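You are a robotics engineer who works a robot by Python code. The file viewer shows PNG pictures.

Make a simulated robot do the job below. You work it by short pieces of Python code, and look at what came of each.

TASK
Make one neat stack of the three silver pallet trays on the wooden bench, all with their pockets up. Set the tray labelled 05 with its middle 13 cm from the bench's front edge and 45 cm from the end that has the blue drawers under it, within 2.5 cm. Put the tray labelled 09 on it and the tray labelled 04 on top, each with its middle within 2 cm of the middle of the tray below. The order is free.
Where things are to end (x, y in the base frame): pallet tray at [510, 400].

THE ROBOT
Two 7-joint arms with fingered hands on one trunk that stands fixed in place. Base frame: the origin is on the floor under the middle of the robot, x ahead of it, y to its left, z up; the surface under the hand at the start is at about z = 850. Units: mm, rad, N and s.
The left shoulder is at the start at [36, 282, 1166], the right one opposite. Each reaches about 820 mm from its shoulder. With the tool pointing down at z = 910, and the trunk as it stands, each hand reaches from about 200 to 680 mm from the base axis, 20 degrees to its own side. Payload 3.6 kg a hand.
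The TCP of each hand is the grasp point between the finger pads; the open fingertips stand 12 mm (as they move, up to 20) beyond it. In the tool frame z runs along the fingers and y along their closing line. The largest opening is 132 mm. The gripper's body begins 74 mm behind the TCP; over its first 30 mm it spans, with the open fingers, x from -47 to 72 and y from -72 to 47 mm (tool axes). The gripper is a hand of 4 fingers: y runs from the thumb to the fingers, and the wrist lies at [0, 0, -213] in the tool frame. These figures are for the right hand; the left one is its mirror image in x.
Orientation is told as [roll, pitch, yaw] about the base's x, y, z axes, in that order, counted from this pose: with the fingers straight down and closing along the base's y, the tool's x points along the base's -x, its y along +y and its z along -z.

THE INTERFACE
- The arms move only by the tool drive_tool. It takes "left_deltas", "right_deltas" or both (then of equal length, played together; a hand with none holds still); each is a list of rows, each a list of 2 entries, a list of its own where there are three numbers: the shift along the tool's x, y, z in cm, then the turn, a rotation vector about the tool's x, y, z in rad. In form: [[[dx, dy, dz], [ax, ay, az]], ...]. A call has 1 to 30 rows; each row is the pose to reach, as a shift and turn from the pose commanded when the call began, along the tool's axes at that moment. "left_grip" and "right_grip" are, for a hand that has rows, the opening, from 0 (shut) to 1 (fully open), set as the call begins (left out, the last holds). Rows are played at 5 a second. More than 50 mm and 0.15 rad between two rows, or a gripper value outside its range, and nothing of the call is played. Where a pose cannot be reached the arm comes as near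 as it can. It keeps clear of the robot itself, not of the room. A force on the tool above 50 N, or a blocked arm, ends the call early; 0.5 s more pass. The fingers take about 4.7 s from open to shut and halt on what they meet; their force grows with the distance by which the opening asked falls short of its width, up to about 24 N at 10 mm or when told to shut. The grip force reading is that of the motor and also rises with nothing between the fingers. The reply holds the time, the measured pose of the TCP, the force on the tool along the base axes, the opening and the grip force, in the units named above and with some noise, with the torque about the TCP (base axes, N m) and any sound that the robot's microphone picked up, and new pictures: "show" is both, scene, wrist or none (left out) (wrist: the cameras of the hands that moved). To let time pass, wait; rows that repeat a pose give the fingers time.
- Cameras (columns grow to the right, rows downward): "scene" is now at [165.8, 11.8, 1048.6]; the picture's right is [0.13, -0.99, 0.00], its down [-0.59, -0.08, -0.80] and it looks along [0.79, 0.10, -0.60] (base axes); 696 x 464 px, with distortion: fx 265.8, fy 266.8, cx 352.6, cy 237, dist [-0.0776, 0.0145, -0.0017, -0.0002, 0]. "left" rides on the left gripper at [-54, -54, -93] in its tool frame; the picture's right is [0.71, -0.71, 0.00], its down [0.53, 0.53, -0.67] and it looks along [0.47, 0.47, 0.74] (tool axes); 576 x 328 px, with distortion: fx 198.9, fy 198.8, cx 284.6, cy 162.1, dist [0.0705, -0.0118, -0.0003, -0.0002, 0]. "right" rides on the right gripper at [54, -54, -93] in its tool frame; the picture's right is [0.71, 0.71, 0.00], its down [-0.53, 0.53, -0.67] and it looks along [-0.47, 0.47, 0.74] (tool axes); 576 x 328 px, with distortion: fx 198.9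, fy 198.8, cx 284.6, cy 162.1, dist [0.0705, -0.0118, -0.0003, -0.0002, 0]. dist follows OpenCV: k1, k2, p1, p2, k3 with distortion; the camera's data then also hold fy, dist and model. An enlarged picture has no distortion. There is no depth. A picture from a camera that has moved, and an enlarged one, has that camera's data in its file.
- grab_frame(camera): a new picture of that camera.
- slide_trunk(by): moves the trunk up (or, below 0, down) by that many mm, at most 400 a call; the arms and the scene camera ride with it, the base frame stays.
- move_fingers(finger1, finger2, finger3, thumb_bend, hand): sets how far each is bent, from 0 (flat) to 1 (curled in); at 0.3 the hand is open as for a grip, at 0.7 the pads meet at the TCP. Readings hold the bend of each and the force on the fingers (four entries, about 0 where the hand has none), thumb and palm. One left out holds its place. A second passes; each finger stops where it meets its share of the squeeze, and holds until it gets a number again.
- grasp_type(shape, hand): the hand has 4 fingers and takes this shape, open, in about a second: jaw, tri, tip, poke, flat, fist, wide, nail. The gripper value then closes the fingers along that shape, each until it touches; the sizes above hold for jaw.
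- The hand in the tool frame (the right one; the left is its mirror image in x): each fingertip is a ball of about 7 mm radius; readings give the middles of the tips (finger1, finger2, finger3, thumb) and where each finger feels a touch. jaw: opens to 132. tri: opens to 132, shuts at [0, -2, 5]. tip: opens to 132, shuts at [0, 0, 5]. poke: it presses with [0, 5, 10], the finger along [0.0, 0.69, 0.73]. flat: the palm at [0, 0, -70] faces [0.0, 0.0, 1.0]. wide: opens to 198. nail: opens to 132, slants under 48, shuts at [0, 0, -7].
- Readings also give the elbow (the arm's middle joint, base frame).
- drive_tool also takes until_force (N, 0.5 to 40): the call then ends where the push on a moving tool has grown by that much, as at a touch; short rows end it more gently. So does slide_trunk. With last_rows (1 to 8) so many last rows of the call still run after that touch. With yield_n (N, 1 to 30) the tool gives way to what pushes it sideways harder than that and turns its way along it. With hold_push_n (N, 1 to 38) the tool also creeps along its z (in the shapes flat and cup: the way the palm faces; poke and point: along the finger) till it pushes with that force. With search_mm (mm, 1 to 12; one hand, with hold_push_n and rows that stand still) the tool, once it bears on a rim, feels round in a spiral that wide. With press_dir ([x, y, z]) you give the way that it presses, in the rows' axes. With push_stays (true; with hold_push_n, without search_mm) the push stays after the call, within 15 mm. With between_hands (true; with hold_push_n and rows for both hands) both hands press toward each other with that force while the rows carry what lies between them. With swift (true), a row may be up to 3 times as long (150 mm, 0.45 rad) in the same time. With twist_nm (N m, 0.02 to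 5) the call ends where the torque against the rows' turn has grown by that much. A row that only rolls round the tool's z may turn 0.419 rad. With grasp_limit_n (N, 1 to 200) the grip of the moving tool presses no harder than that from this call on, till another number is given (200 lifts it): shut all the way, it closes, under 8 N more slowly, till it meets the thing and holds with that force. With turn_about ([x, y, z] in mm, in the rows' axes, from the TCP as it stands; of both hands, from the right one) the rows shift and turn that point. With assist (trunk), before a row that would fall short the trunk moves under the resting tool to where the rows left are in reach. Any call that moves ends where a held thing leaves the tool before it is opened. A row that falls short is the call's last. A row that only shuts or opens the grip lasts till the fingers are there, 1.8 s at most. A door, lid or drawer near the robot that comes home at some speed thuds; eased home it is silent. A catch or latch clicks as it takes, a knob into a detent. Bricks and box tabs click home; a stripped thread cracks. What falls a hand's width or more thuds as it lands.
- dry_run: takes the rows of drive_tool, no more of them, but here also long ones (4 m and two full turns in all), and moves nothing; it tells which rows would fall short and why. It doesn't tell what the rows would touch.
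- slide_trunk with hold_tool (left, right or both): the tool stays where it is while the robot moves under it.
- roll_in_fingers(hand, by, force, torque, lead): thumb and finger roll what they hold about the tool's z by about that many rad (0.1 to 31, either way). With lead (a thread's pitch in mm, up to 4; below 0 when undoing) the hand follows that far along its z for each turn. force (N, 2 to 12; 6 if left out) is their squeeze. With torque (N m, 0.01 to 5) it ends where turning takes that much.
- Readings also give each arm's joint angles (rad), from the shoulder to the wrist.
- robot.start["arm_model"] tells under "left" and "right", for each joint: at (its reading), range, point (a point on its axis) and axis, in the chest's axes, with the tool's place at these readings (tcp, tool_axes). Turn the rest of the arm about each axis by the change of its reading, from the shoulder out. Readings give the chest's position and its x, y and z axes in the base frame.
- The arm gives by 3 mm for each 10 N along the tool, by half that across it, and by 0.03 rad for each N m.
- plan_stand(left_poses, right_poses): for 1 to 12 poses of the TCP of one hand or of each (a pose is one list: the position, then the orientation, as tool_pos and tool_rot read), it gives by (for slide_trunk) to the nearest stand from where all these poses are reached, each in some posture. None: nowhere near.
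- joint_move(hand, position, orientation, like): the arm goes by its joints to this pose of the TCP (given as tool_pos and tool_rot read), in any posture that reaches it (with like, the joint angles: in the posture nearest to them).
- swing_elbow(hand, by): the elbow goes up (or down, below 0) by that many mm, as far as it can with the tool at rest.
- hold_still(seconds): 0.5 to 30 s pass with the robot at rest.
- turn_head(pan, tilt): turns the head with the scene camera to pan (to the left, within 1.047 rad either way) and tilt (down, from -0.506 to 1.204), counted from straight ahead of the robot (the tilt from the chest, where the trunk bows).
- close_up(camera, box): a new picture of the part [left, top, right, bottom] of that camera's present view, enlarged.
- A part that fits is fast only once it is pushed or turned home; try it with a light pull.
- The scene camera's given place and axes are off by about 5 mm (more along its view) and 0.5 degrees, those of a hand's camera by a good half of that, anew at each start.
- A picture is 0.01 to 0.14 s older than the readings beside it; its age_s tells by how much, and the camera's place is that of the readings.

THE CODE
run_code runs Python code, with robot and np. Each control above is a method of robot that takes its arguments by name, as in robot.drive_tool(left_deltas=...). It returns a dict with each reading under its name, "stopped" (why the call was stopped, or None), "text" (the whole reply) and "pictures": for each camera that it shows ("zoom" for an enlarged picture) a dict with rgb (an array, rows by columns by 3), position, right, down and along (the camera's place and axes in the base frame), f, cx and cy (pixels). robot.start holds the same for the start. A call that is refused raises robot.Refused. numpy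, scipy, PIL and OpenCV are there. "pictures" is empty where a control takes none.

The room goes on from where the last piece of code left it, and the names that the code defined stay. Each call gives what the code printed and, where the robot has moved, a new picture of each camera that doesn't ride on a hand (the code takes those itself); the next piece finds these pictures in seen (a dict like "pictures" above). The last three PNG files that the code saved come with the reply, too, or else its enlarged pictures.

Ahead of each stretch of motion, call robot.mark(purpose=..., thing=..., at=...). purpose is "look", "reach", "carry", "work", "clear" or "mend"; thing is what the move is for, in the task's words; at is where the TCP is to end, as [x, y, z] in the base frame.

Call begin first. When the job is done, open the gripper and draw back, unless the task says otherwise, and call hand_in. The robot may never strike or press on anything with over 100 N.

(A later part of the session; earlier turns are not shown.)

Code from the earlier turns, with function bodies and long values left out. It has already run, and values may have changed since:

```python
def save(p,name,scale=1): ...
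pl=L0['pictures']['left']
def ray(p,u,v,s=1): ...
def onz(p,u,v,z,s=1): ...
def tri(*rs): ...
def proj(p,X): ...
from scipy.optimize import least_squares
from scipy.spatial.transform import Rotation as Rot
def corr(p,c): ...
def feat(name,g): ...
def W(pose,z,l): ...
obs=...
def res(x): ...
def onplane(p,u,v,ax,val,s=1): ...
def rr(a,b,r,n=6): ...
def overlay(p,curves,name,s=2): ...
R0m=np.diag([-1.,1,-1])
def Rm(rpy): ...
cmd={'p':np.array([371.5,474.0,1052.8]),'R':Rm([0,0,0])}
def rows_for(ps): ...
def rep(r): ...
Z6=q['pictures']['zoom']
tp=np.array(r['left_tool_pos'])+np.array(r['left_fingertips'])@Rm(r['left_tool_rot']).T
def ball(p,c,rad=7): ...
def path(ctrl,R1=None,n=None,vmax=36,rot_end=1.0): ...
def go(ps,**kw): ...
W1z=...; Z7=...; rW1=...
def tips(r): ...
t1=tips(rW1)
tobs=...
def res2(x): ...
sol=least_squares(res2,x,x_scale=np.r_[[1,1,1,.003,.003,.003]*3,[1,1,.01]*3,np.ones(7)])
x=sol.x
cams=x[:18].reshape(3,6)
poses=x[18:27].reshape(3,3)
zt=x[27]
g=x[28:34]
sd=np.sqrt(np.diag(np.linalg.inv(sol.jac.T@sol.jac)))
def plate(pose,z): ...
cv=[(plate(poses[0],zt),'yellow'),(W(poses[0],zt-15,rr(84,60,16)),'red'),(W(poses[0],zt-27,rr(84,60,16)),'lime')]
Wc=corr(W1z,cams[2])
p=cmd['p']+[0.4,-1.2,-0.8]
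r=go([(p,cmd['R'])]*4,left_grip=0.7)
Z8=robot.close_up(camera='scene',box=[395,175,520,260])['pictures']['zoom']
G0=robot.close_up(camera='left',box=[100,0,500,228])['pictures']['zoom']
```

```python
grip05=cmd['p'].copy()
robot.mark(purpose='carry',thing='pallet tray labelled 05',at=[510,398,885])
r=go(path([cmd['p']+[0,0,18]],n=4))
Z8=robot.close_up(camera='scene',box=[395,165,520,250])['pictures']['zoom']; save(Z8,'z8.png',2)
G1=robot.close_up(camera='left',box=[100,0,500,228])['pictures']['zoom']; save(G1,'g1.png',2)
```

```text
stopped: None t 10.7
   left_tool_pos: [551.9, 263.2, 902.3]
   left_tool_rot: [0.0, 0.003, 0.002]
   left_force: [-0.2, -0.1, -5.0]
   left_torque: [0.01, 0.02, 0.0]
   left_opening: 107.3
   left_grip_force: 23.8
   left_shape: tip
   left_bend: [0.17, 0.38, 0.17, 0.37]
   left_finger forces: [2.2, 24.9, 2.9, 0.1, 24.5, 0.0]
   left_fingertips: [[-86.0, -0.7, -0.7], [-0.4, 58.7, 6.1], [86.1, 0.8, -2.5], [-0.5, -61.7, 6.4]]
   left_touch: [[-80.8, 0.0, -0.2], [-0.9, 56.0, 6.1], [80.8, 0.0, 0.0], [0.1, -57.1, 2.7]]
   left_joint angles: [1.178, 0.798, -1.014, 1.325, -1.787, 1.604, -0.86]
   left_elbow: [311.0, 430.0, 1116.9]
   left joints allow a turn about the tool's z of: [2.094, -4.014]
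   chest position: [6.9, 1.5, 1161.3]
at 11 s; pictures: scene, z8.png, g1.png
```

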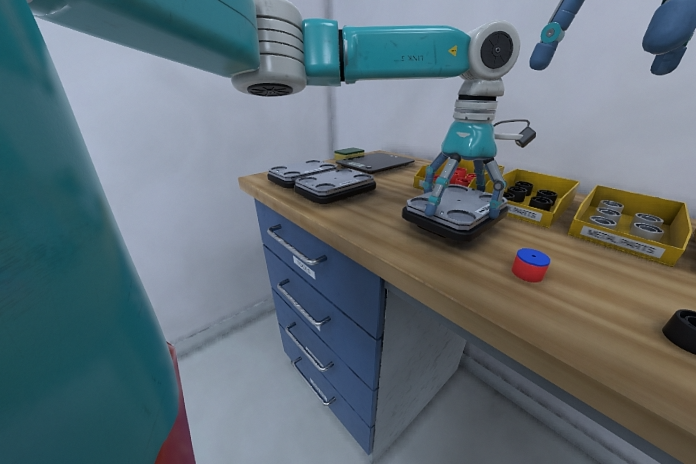

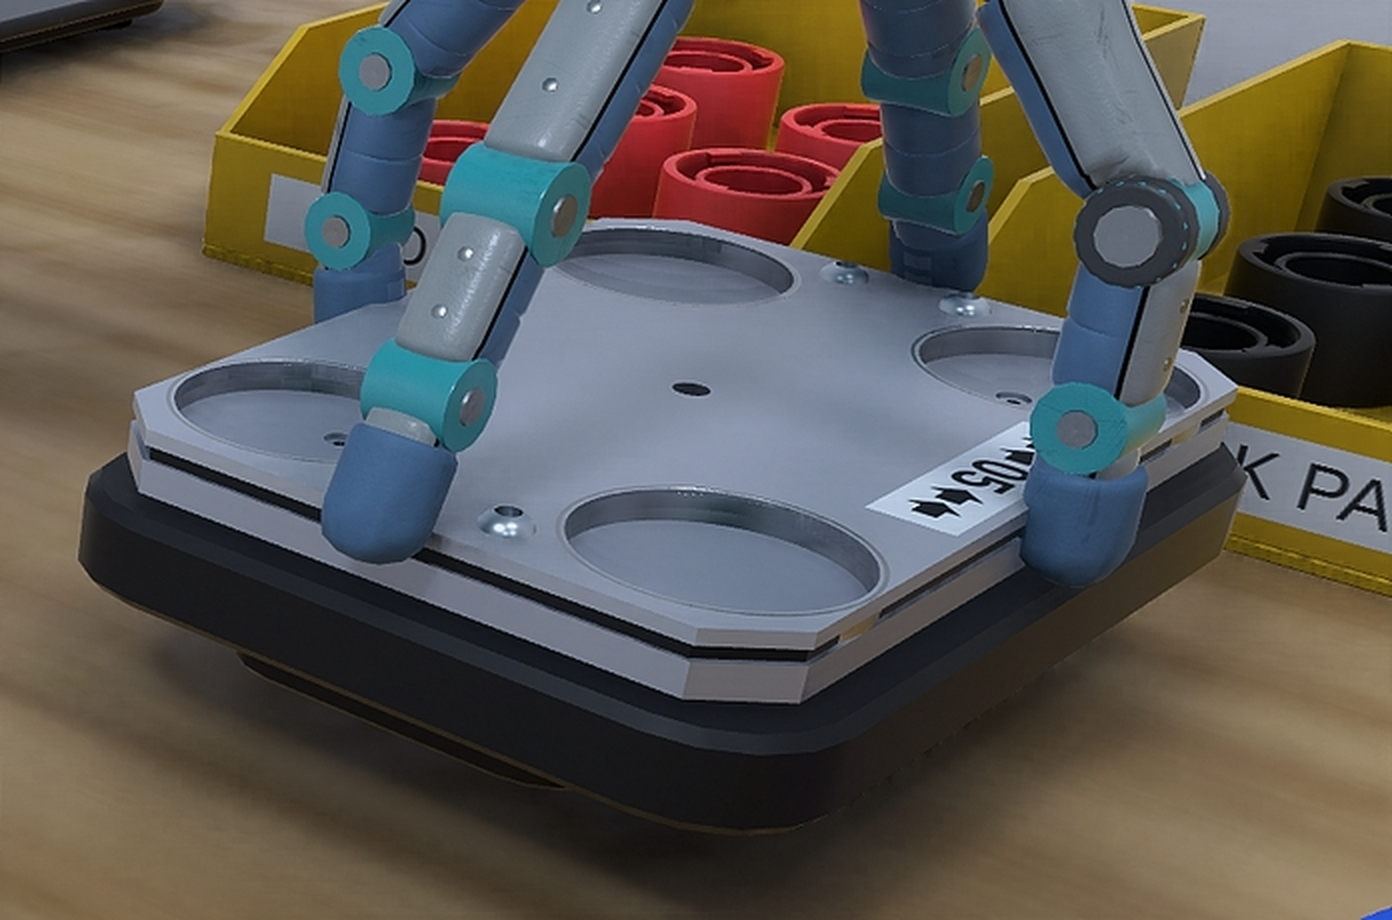

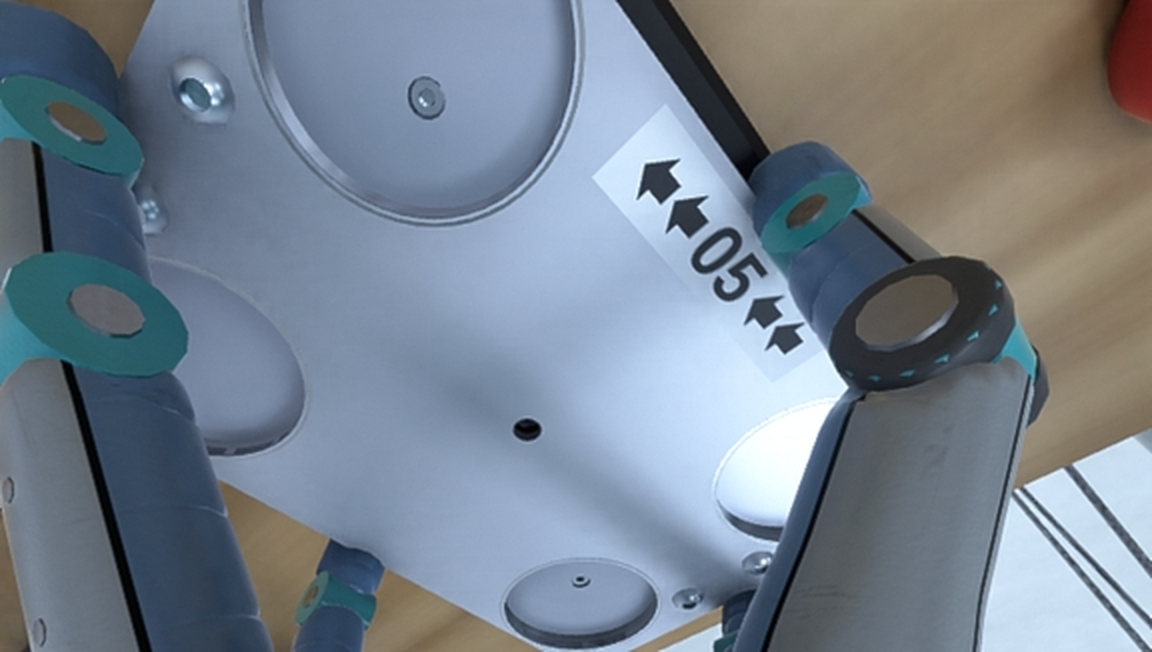

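```python
goal=np.array([510.8,398.8,grip05[2]-0.7])
ps=path([cmd['p']+[-5,15,16],goal+[0,0,42],goal+[0,0,4]],n=10)+[(goal+[0,0,2],cmd['R']),(goal,cmd['R']),(goal,cmd['R']),(goal,cmd['R'])]
r=go(ps)
Z8=robot.close_up(camera='scene',box=[310,150,450,245])['pictures']['zoom']; save(Z8,'z8.png',2)
```

```text
stopped: stopped in row 9 (left hand): the held thing left the tool; the commanded pose is now the measured one t 12.7
   left_tool_pos: [510.8, 396.7, 897.1]
   left_tool_rot: [-0.004, 0.0, 0.001]
   left_force: [-0.1, 0.1, 0.1]
   left_torque: [-0.08, 0.03, 0.02]
   left_opening: 87.3
   left_grip_force: 0.0
   left_shape: tip
   left_bend: [0.09, 0.44, 0.08, 0.44]
   left_finger forces: [0.0, 0.1, 0.0, 0.1, 1.7, 0.1]
   left_fingertips: [[-93.4, -0.3, -5.6], [-0.2, 49.7, 5.2], [92.5, -0.8, -7.1], [-0.1, -51.8, 4.5]]
   left_touch: [-, -, -, [0.9, -55.2, 12.4]]
   left_joint angles: [1.007, 1.122, -0.949, 1.464, -1.712, 1.534, -1.058]
   left_elbow: [243.6, 515.2, 1121.8]
   left joints allow a turn about the tool's z of: [1.92, -4.014]
   chest position: [4.8, -1.0, 1159.9]
   stopped in row 9 (left hand): the held thing left the tool; the commanded pose is now the measured one
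at 13 s; pictures: scene, z8.png
```

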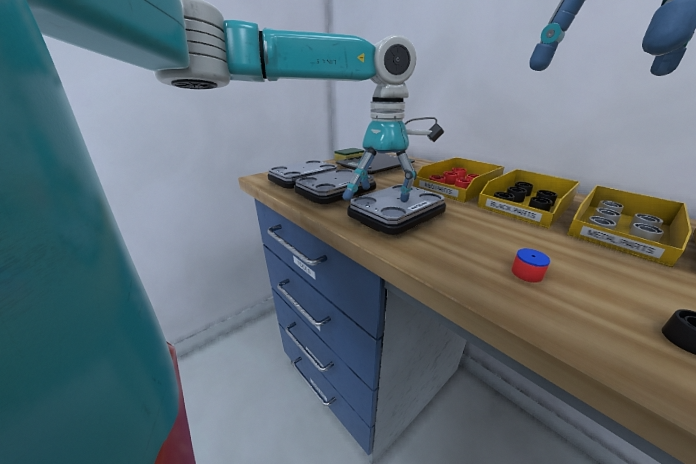

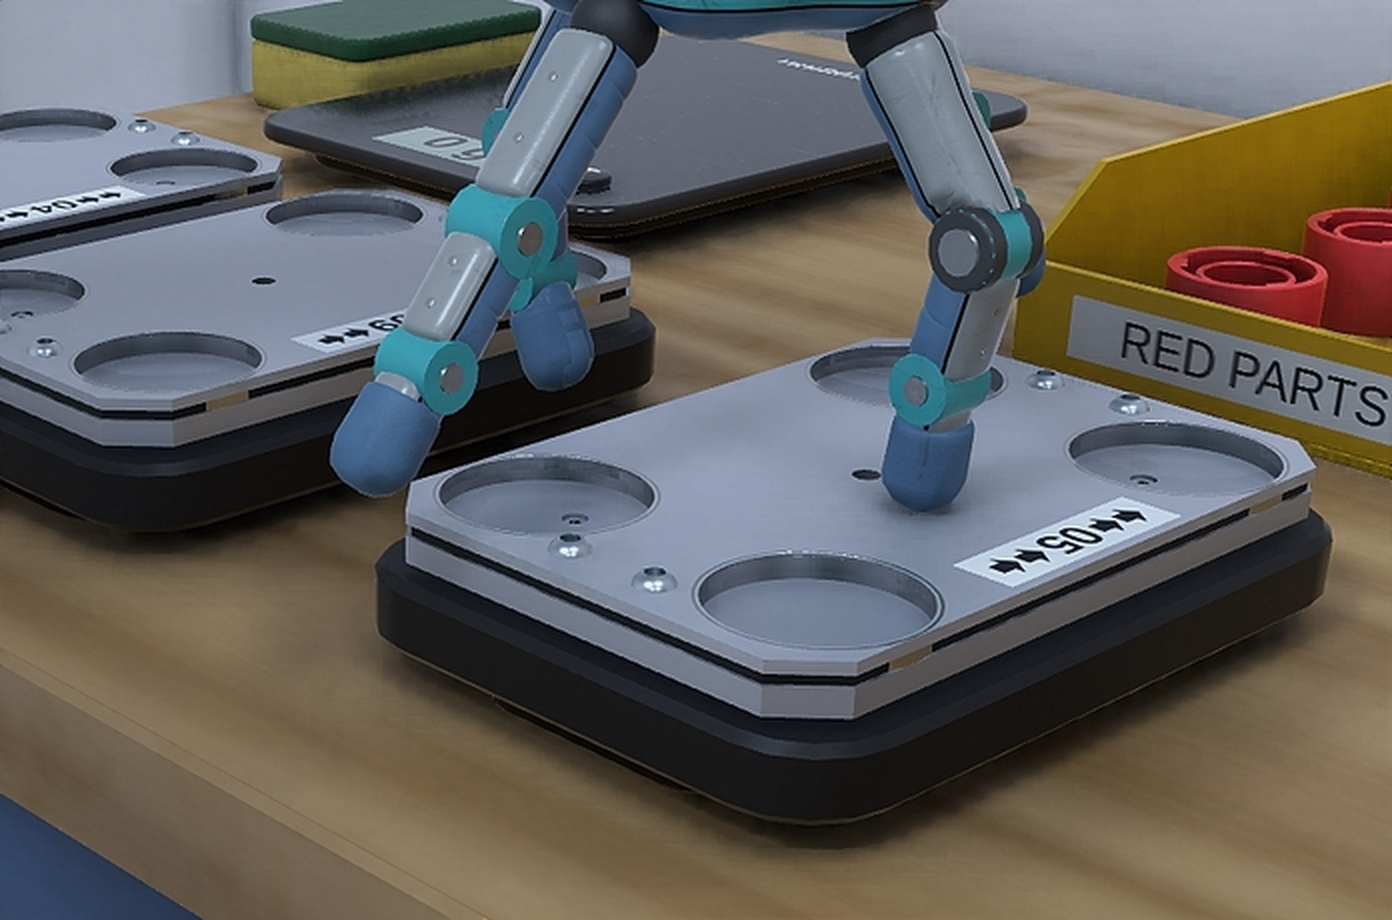

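```python
Z8c=corr(Z8,cams[0]); print(Z8['position'])
def fitpose(ob,z=None,p0=(510,400,0)):
    def f(v):
        zz=v[3] if z is None else z
        return np.concatenate([proj(p,W(v[:3],zz,feat(k,g)))[0]-((np.array(uv)+.5)/2-.5) for p,d in ob for k,uv in d.items()])
    s=least_squares(f,list(p0)+([890] if z is None else []),x_scale=[1,1,.01]+([1] if z is None else []))
    print('pose',[round(float(a),3) for a in s.x],'rms px',round(float(np.sqrt(np.mean(s.fun**2))),2)); return s.x
d={'hole':(866,475),'scr_fl':(571,538),'scr_fr':(655,572),'scr_bl':(1047,372),'scr_br':(1131,397),'c_fr1':(762,660),'c_fr2':(859,662),'c_br1':(1315,466),'c_br2':(1298,440)}
fitpose([(Z8c,d)],zt);fitpose([(Z8c,d)])
print('09 hole',onz(Z8c,263,281,zt,2))
W2=robot.close_up(camera='left',box=[100,0,500,228])['pictures']['zoom']; save(W2,'w2.png',2)
print(robot.dry_run(left_deltas=[[[0,0,0],[0,0,0]]])['text'])
```

```text
[ 138.5   70.7 1061.5]
pose [515.345, 363.306, -0.005] rms px 0.59
pose [516.135, 363.873, -0.006, 884.36] rms px 0.57
09 hole [509.7 548.3 884.8]
every row is in reach
left fingertips at the last pose, as now bent (base frame): [[603.0, 398.0, 902.0], [510.0, 448.0, 891.0], [417.0, 398.0, 903.0], [510.0, 347.0, 891.0]]
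at 13 s; pictures: scene, w2.png
```

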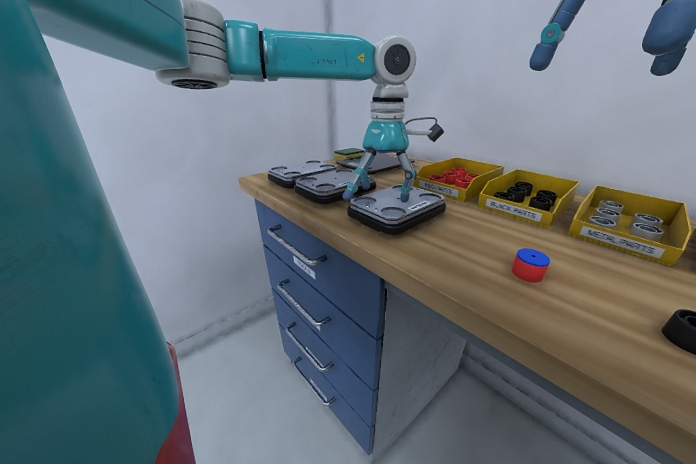

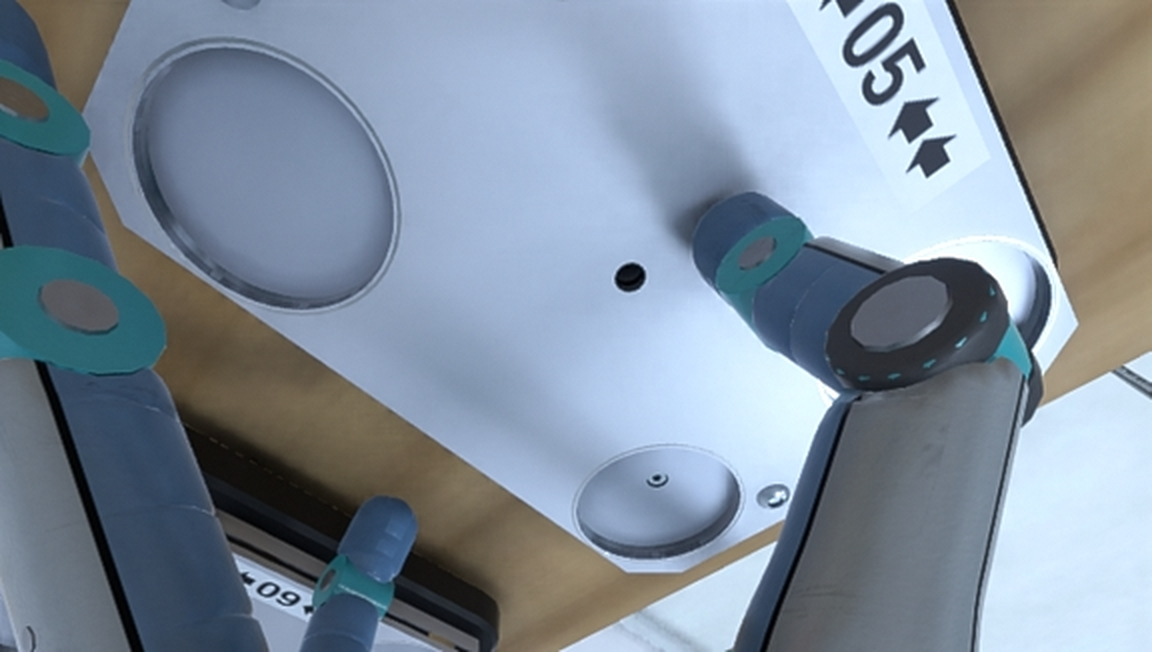

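```python
import re,ast
def drytips(sh):
    t=robot.dry_run(left_deltas=[[list(map(float,sh)),[0,0,0]]])['text']
    return np.array(ast.literal_eval(re.search(r'left fingertips at the last pose.*?: (\[\[.*\]\])',t).group(1)))
def sync(r):
    c=[];A=[]
    for i in range(3):
        e=np.eye(3)[i]*100.037; a,b=drytips(e).mean(0),drytips(-e).mean(0); A.append((a-b)/2000.74); c.append((a+b)/2)
    R=Rot.from_matrix(np.array(A).T).as_matrix()
    cmd['R']=R; cmd['p']=np.mean(c,0)-R@np.mean(r['left_fingertips'],0)
    print('cmd',cmd['p'],Rot.from_matrix(R@R0m.T).as_euler('xyz').round(4).tolist())
sync(r)
robot.mark(purpose='mend',thing='pallet tray labelled 05',at=[515.5,363.5,871])
r=go(path([cmd['p']+[0,0,14],[515.5,363.5,912],[515.5,363.5,899]],R1=Rm([0,0,0]),n=8),left_grip=1.0)
r=robot.move_fingers(finger1=0,finger3=0,hand='left'); rep(r); print(tips(r))
Z8=robot.close_up(camera='scene',box=[325,145,465,240])['pictures']['zoom']; save(Z8,'z8.png',2)
W2=robot.close_up(camera='left',box=[0,0,576,328])['pictures']['zoom']; save(W2,'w2.png',2)
```

```text
cmd [509.9 398.2 895.9] [-0.0034, -0.001, 0.0]
stopped: None t 14.7
   left_tool_pos: [515.3, 363.6, 898.8]
   left_tool_rot: [-0.004, 0.002, 0.001]
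   left_force: [-0.3, 0.4, 0.7]
   left_torque: [-0.06, -0.02, -0.01]
   left_opening: 131.1
   left_grip_force: 0.0
   left_shape: tip
   left_bend: [0.05, 0.3, 0.09, 0.31]
   left_finger forces: [0.1, 0.1, 0.0, 0.1, 0.0, 0.0]
   left_fingertips: [[-96.1, 0.1, -9.9], [0.1, 73.0, 4.9], [92.0, 0.2, -6.1], [-0.4, -73.6, 4.6]]
   left_joint angles: [1.044, 1.059, -0.965, 1.477, -1.728, 1.557, -0.981]
   left_elbow: [261.4, 498.7, 1120.2]
   left joints allow a turn about the tool's z of: [1.92, -4.014]
   chest position: [5.2, -0.7, 1159.9]
stopped: None t 15.9
   left_tool_pos: [515.3, 363.8, 898.9]
   left_tool_rot: [-0.004, 0.0, 0.001]
   left_force: [0.1, -0.5, -0.3]
   left_mean force: [-0.01, 0.07, 0.13]
   left_torque: [0.01, -0.05, -0.01]
   left_opening: 108.7
   left_grip_force: 0.1
   left_shape: fingers
   left_bend: [0.0, 0.3, 0.04, 0.31]
   left_finger forces: [0.0, 0.1, 0.0, 0.0, 0.0, 0.1]
   left_fingertips: [[-98.8, 0.5, -12.5], [0.1, 73.0, 4.9], [95.8, -0.3, -9.5], [-0.4, -73.6, 4.6]]
   left_joint angles: [1.044, 1.061, -0.965, 1.477, -1.728, 1.557, -0.981]
   left_elbow: [261.4, 498.7, 1120.2]
   chest position: [5.2, -0.8, 1159.9]
[[614.1 364.4 911.4]
 [515.1 436.8 893.7]
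 [419.5 363.4 908.4]
 [515.8 290.2 894.6]]
at 16 s; pictures: scene, z8.png, w2.png
```

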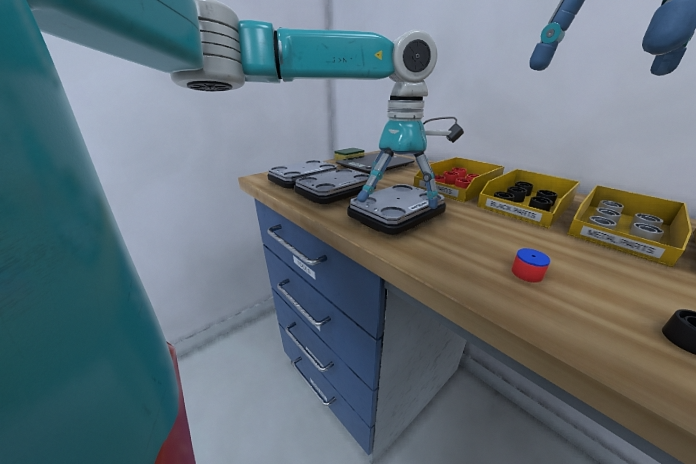

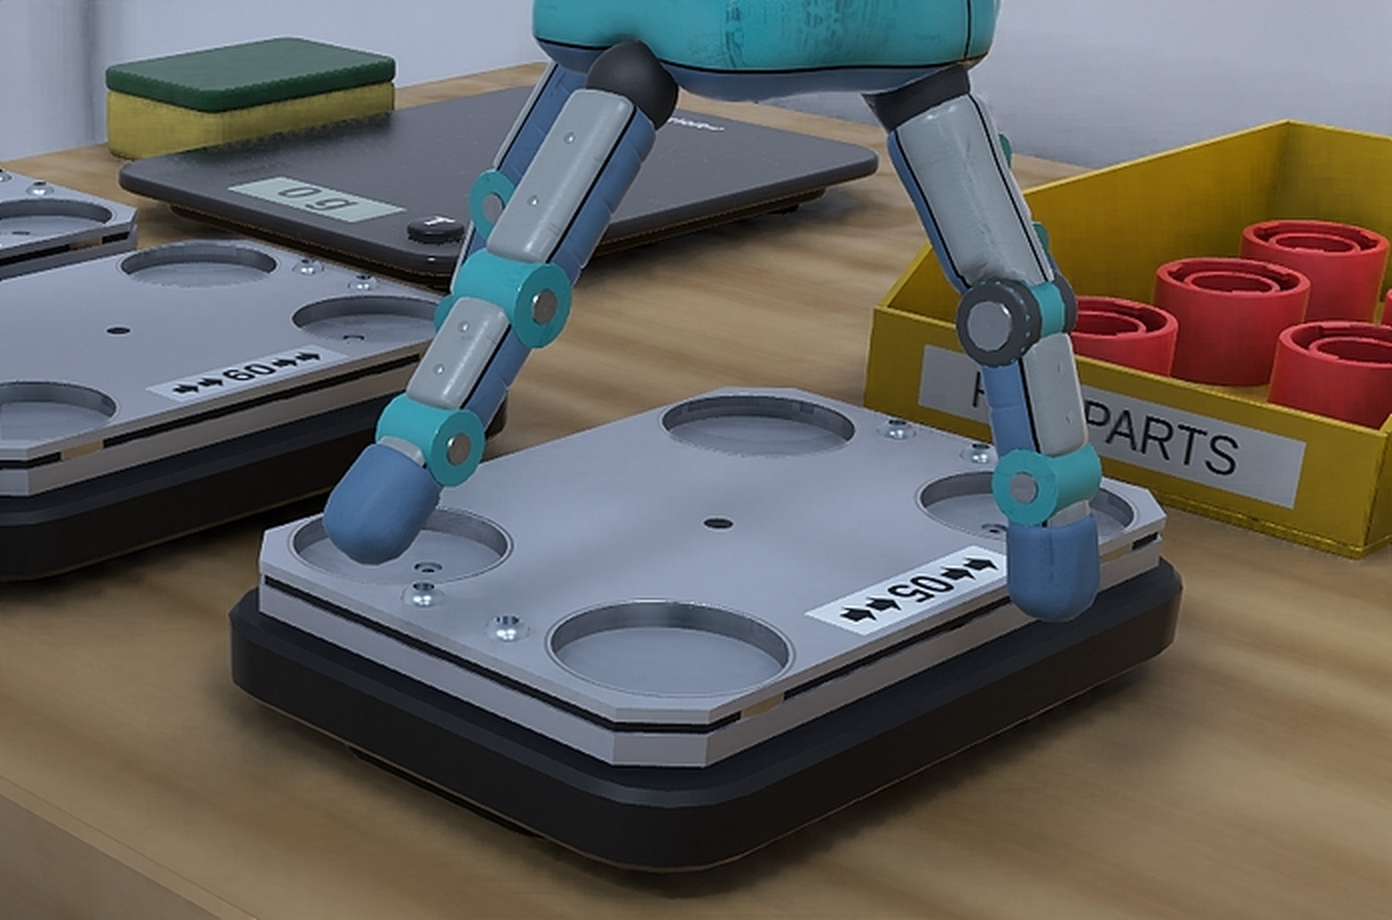

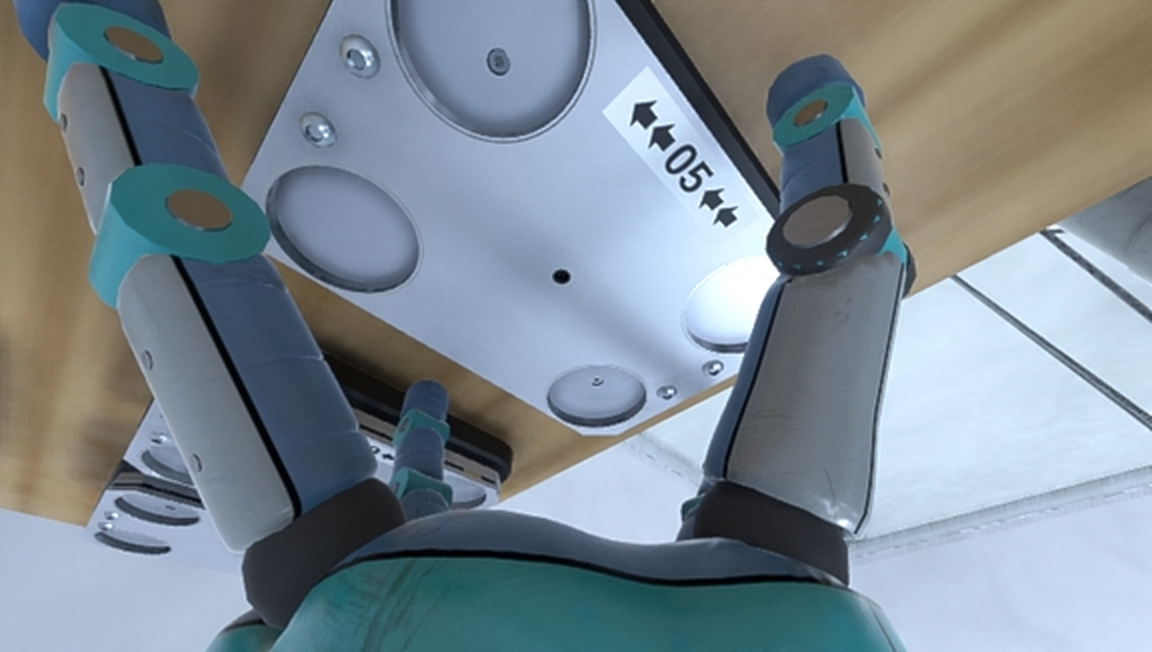

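```python
def wcorr(p):
    # hand-camera correction, carried along with the tool
    Rc=np.array([p['right'],p['down'],p['along']]).T@np.array([pl['right'],pl['down'],pl['along']])
    return corr(p,np.r_[Rc@cams[2,:3],Rc@cams[2,3:]])
print('hole',onz(wcorr(W2),561,276,zt,2),onz(corr(Z8,cams[0]),718,523,zt,2))
r=go(path([[515.6,363.5,870]],n=5),until_force=5)
if r['stopped'] is None:
    r=robot.move_fingers(finger2=0.5,thumb_bend=0.5,hand='left'); rep(r); print(tips(r))
Z8=robot.close_up(camera='scene',box=[335,160,455,240])['pictures']['zoom']; save(Z8,'z8.png',2)
G0=robot.close_up(camera='left',box=[100,0,500,228])['pictures']['zoom']; save(G0,'g0.png',2)
```

```text
hole [515.5 364.  884.8] [515.3 363.6 884.8]
stopped: None t 17.5
   left_tool_pos: [516.6, 362.6, 868.9]
   left_tool_rot: [-0.004, 0.002, 0.001]
   left_force: [0.2, 0.5, 1.2]
   left_torque: [0.01, 0.01, 0.0]
   left_opening: 108.7
   left_grip_force: 0.1
   left_shape: fingers
   left_bend: [0.0, 0.3, 0.07, 0.31]
   left_finger forces: [0.1, 0.0, 0.0, 0.1, 0.0, 0.0]
   left_fingertips: [[-98.8, 0.5, -12.5], [0.1, 73.0, 4.9], [95.0, 0.7, -9.2], [-0.4, -73.6, 4.6]]
   left_joint angles: [1.009, 1.031, -0.986, 1.45, -1.759, 1.506, -0.991]
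   left_elbow: [259.1, 498.8, 1107.0]
   left joints allow a turn about the tool's z of: [1.92, -4.014]
   chest position: [5.3, -0.8, 1159.9]
stopped: None t 18.7
   left_tool_pos: [517.0, 360.4, 871.2]
   left_tool_rot: [-0.011, 0.001, 0.0]
   left_force: [0.7, -2.9, 1.0]
   left_mean force: [-0.02, -0.89, 0.24]
   left_torque: [-0.28, 0.01, -0.02]
   left_opening: 103.7
   left_grip_force: 12.8
   left_shape: fingers
   left_bend: [0.0, 0.3, 0.07, 0.32]
   left_finger forces: [0.1, 11.2, 0.0, 0.1, 14.2, 0.0]
   left_fingertips: [[-98.8, 0.5, -12.5], [-0.1, 71.5, 4.7], [95.0, 0.7, -9.2], [0.2, -63.2, 8.3]]
   left_touch: [-, [-0.3, 66.6, -2.0], -, [-0.3, -59.0, 1.6]]
   left_joint angles: [1.007, 1.033, -0.981, 1.45, -1.754, 1.504, -0.993]
   left_elbow: [258.6, 499.1, 1107.7]
   chest position: [5.2, -1.1, 1159.9]
[[615.8 361.  883.6]
 [517.1 431.8 865.7]
 [422.  361.2 880.5]
 [516.8 297.1 863.6]]
at 19 s; pictures: scene, z8.png, g0.png
```

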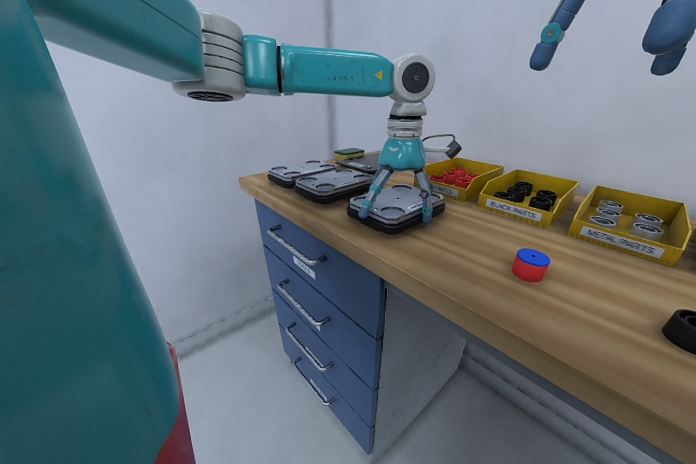

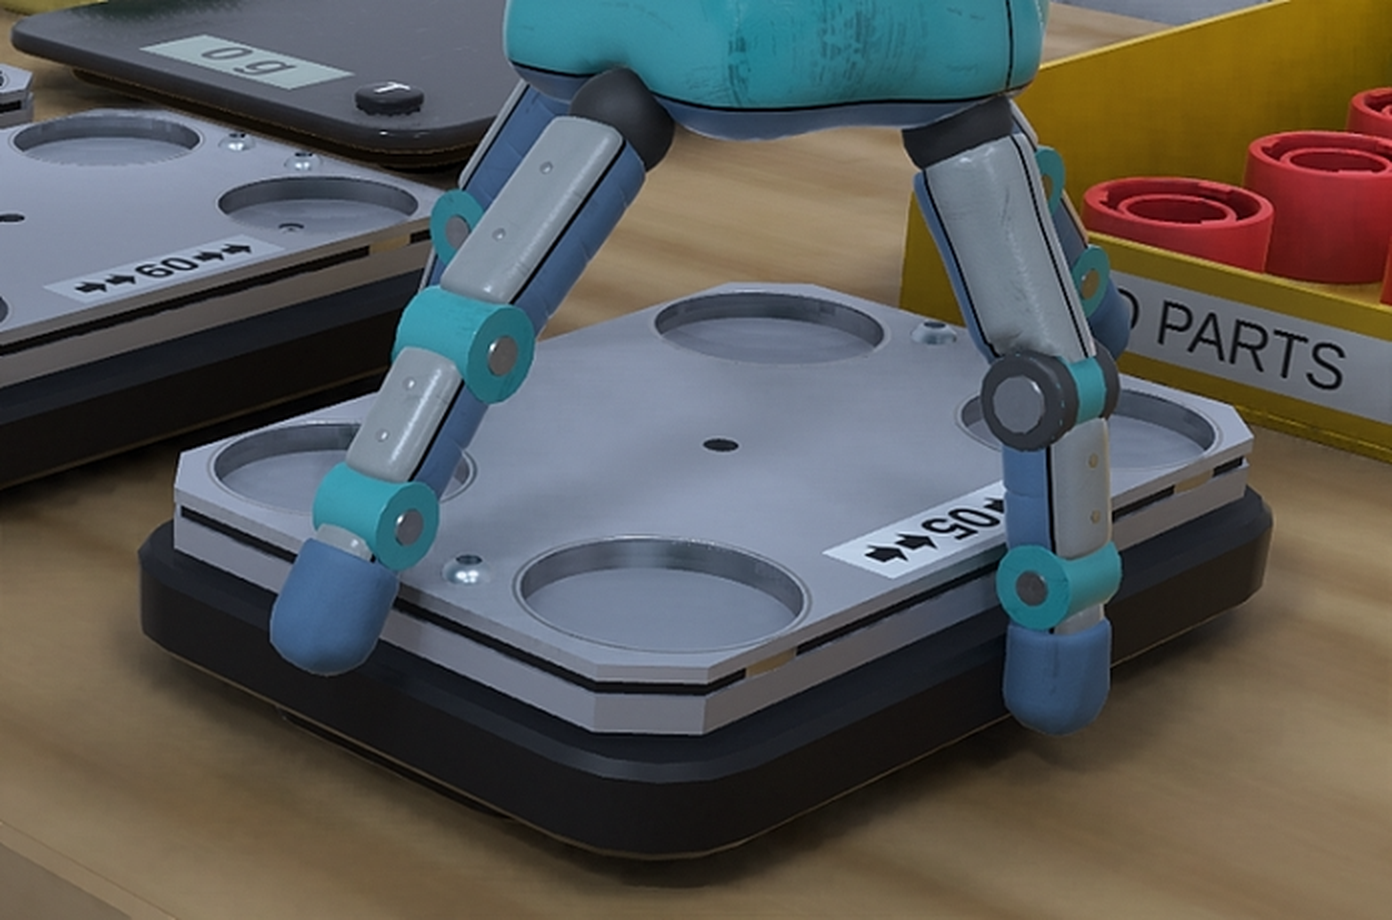

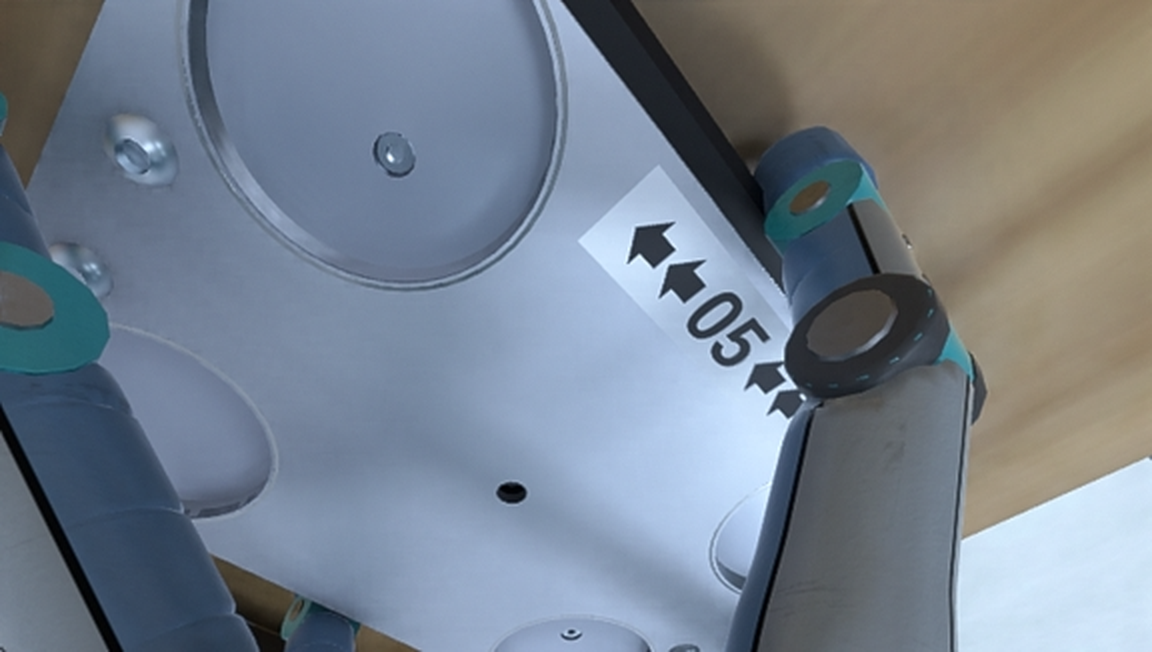

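```python
grip05=cmd['p'].copy()
def holepx(p,guess):
    im=p['rgb'].astype(float).mean(2); u,v=int(guess[0]),int(guess[1]); w=16
    s=im[v-w:v+w+1,u-w:u+w+1]; m=np.clip(np.median(s)*0.7-s,0,None); yy,xx=np.mgrid[v-w:v+w+1,u-w:u+w+1]
    return np.array([(m*xx).sum(),(m*yy).sum()])/m.sum()
robot.mark(purpose='carry',thing='pallet tray labelled 05',at=[510.5,398,871])
r=go(path([grip05+[0,0,11],[512,385,881],[510.5,398,878]],n=8))
Z8=robot.close_up(camera='scene',box=[320,150,440,230])['pictures']['zoom']; save(Z8,'z8.png',2)
G1=robot.close_up(camera='left',box=[100,0,500,228])['pictures']['zoom']; save(G1,'g1.png',2)
print(holepx(G0,(255,246)),holepx(G1,(255,244)))
```

```text
stopped: None t 20.8
   left_tool_pos: [510.5, 396.6, 878.3]
   left_tool_rot: [-0.007, 0.003, -0.002]
   left_force: [-0.2, 0.9, -6.5]
   left_torque: [-0.04, -0.02, -0.01]
   left_opening: 102.4
   left_grip_force: 13.2
   left_shape: fingers
   left_bend: [0.0, 0.28, 0.07, 0.32]
   left_finger forces: [0.1, 12.7, 0.0, 0.0, 13.5, 0.0]
   left_fingertips: [[-98.8, 0.5, -12.5], [-0.1, 75.0, 4.1], [95.0, 0.7, -9.2], [0.1, -59.6, 8.7]]
   left_touch: [-, [0.0, 69.9, -1.9], -, [-0.1, -56.2, 4.6]]
   left_joint angles: [0.986, 1.103, -0.965, 1.449, -1.728, 1.501, -1.059]
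   left_elbow: [243.6, 511.9, 1117.8]
   left joints allow a turn about the tool's z of: [1.92, -4.189]
   chest position: [6.3, 0.7, 1161.1]
[255.5 245.9] [252.2 247.4]
at 21 s; pictures: scene, z8.png, g1.png
```

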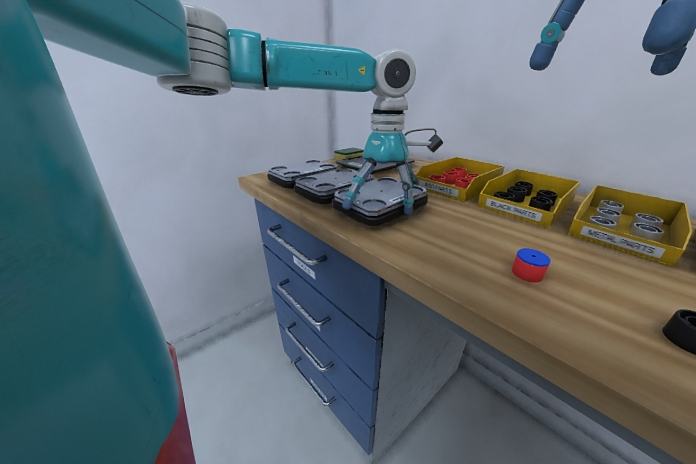

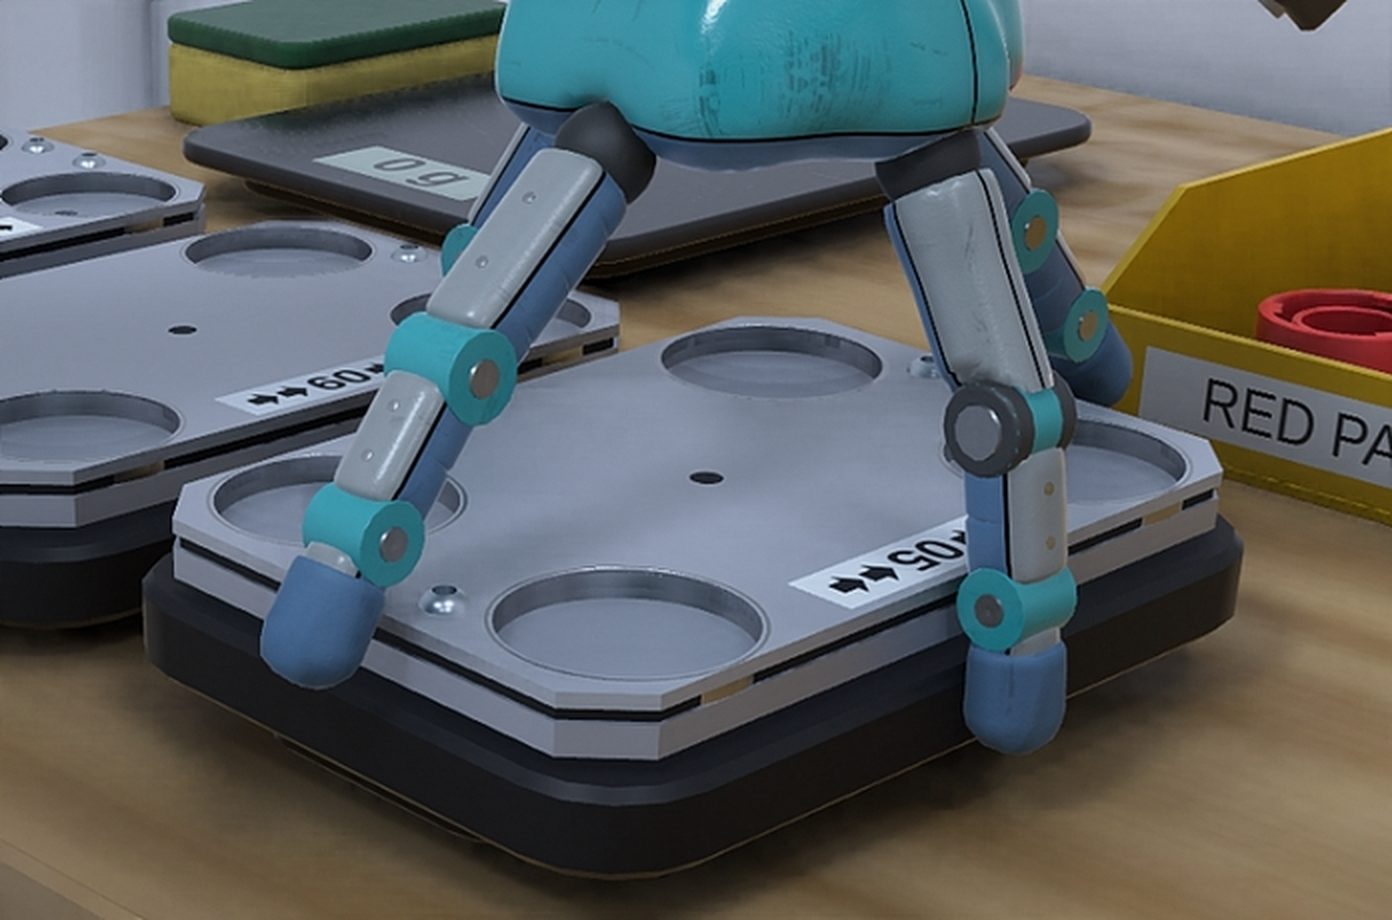

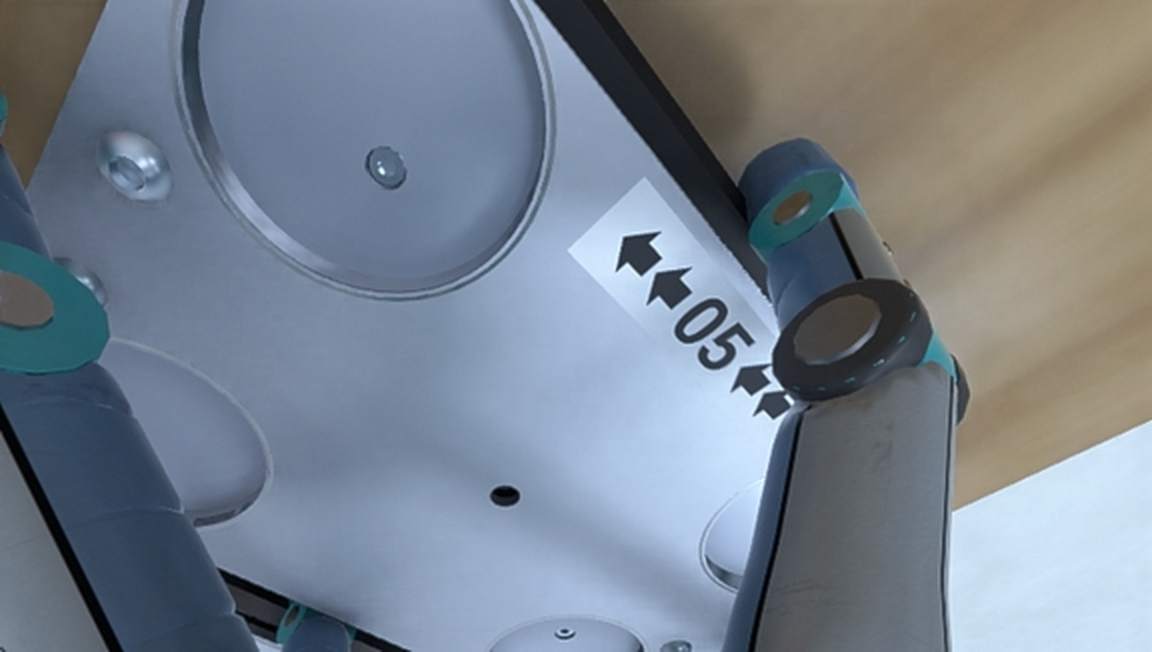

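```python
rG1=r
def fit6(ob,p0):
    def f(v):
        R=Rot.from_rotvec(v[3:])
        return np.concatenate([proj(p,R.apply(feat(k,g))+v[:3])[0]-((np.array(uv)+.5)/2-.5) for p,d in ob for k,uv in d.items()])
    s=least_squares(f,list(p0)+[0,0,0],x_scale=[1,1,1,.01,.01,.01])
    print('pose6',[round(float(a),3) for a in s.x],'rms px',round(float(np.sqrt(np.mean(s.fun**2))),2)); return s.x
d={'hole':(706,478),'scr_fr':(443,592),'c_fr1':(556,694),'c_fr2':(662,696),'c_br1':(1222,472),'c_br2':(1205,441),'c_fl1':(173,515),'c_fl2':(186,484)}
v=fit6([(corr(Z8,cams[0]),d),(wcorr(G1),{'hole':(505,495),'scr_br':(126,172)})],[510,404,892])
tgt=np.array([cmd['p'][0]+510.5-v[0],cmd['p'][1]+397-v[1],869.0]); print(tgt)
assert np.linalg.norm(tgt-cmd['p'])<16
r=go(path([tgt+[0,0,6],tgt],n=5)+[(tgt,cmd['R'])]*2)
G2=robot.close_up(camera='left',box=[100,0,500,228])['pictures']['zoom']
print(holepx(G2,(253,246)))
Z8=robot.close_up(camera='scene',box=[320,155,440,235])['pictures']['zoom']; save(Z8,'z8.png',2)
```

```text
pose6 [509.891, 402.607, 890.288, 0.035, -0.019, 0.0] rms px 0.63
[511.1 392.4 869. ]
stopped: None t 22.3
   left_tool_pos: [510.7, 393.4, 871.8]
   left_tool_rot: [-0.007, 0.002, -0.002]
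   left_force: [-0.3, -0.5, 2.2]
   left_mean force: [-0.92, -0.43, 1.8]
   left_torque: [-0.28, -0.02, 0.0]
   left_opening: 102.3
   left_grip_force: 11.8
   left_shape: fingers
   left_bend: [0.0, 0.28, 0.07, 0.32]
   left_finger forces: [0.0, 12.0, 0.0, 0.0, 12.8, 0.0]
   left_fingertips: [[-98.8, 0.5, -12.5], [-0.1, 75.0, 4.1], [95.0, 0.7, -9.2], [0.1, -59.6, 8.7]]
   left_touch: [-, [0.1, 70.6, -2.6], -, [-0.3, -55.8, 3.5]]
   left_joint angles: [0.983, 1.087, -0.972, 1.442, -1.738, 1.491, -1.056]
   left_elbow: [247.2, 511.2, 1114.3]
   left joints allow a turn about the tool's z of: [1.92, -4.363]
   chest position: [6.0, 0.6, 1161.6]
[251.3 249.2]
at 22 s; pictures: scene, z8.png
```

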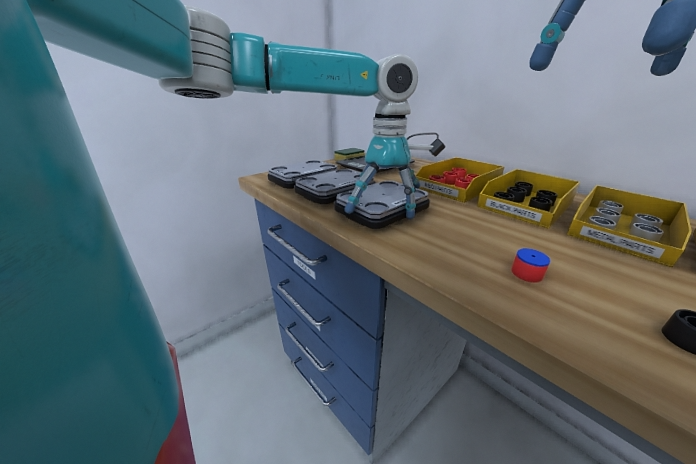

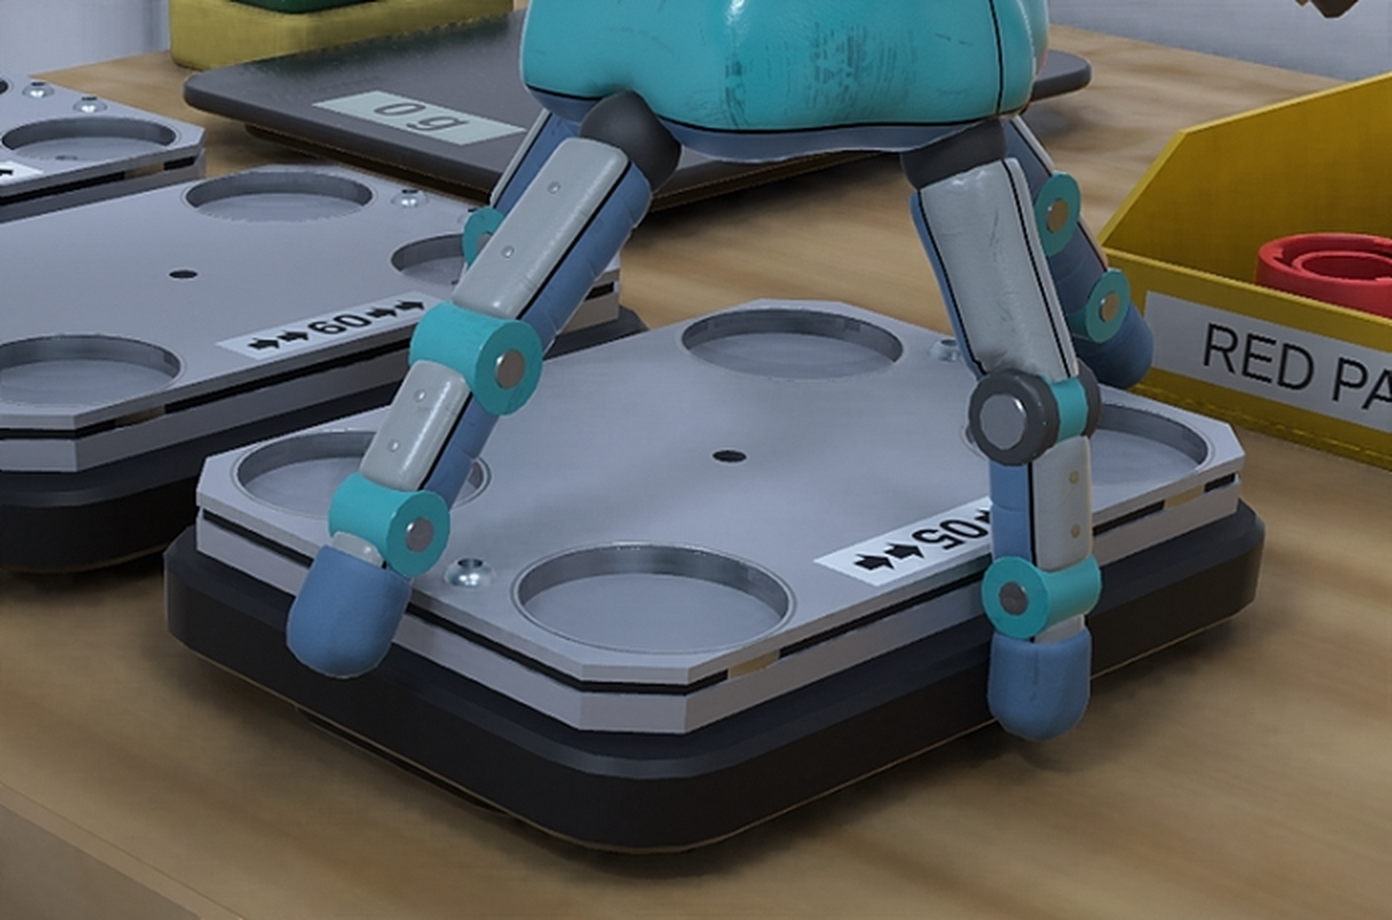

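```python
robot.mark(purpose='clear',thing='pallet tray labelled 05',at=[511,394,905])
r=robot.move_fingers(finger2=0.24,thumb_bend=0.29,hand='left'); rep(r)
if max(r['left_finger forces'])<1.5:
    robot.mark(purpose='reach',thing='pallet tray labelled 09',at=[510,549,870])
    p0=cmd['p'].copy()
    ps=path([p0+[0,2,45],p0+[0,0,70],[510,470,930],[510,549.5,945],[510,549.5,902]],n=11)
    print(np.array([p for p,_ in ps]))
    r=go(ps); print(tips(r))
    Z8=robot.close_up(camera='scene',box=[270,130,450,250])['pictures']['zoom']; save(Z8,'z8.png',2)
    W3=robot.close_up(camera='left',box=[100,20,500,248])['pictures']['zoom']; save(W3,'w3.png',2)
```

```text
stopped: None t 23.6
   left_tool_pos: [511.8, 391.4, 868.0]
   left_tool_rot: [0.004, 0.002, -0.001]
   left_force: [1.1, 0.8, -0.4]
   left_mean force: [-0.16, 0.02, 0.59]
   left_torque: [0.0, 0.02, -0.03]
   left_opening: 109.1
   left_grip_force: 0.1
   left_shape: fingers
   left_bend: [0.0, 0.24, 0.07, 0.3]
   left_finger forces: [0.0, 0.1, 0.0, 0.1, 0.1, 0.0]
   left_fingertips: [[-98.8, 0.5, -12.5], [0.4, 79.3, 1.6], [95.0, 0.7, -9.2], [0.3, -73.0, 4.9]]
   left_joint angles: [0.983, 1.082, -0.979, 1.438, -1.747, 1.491, -1.051]
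   left_elbow: [248.6, 509.2, 1111.7]
   chest position: [6.5, 0.9, 1161.6]
[[511.1 392.6 873.3]
 [511.1 393.3 885.7]
 [511.  397.9 904.7]
 [510.8 415.8 921.7]
 [510.6 443.4 929.4]
 [510.3 473.2 932. ]
 [510.2 501.9 931.1]
 [510.1 526.7 926.6]
 [510.  543.7 917.2]
 [510.  549.2 906.2]
 [510.  549.5 902. ]]
stopped: None t 26.1
   left_tool_pos: [508.5, 549.3, 901.5]
   left_tool_rot: [0.002, 0.002, -0.003]
   left_force: [0.9, -0.4, 0.0]
   left_torque: [0.0, -0.02, -0.02]
   left_opening: 109.5
   left_grip_force: 0.1
   left_shape: fingers
   left_bend: [0.0, 0.24, 0.07, 0.28]
   left_finger forces: [0.0, 0.1, 0.0, 0.0, 0.0, 0.1]
   left_fingertips: [[-98.8, 0.5, -12.5], [0.4, 79.3, 1.6], [95.0, 0.7, -9.2], [0.7, -75.3, 4.0]]
   left_joint angles: [0.97, 1.236, -0.927, 1.11, -1.642, 1.499, -1.517]
   left_elbow: [220.2, 536.3, 1140.7]
   left joints allow a turn about the tool's z of: [1.396, -4.538]
   chest position: [6.5, 0.9, 1161.6]
[[607.3 549.5 913.8]
 [508.3 628.6 900.1]
 [413.5 550.3 910.9]
 [507.6 474.  897.4]]
at 26 s; pictures: scene, z8.png, w3.png
```

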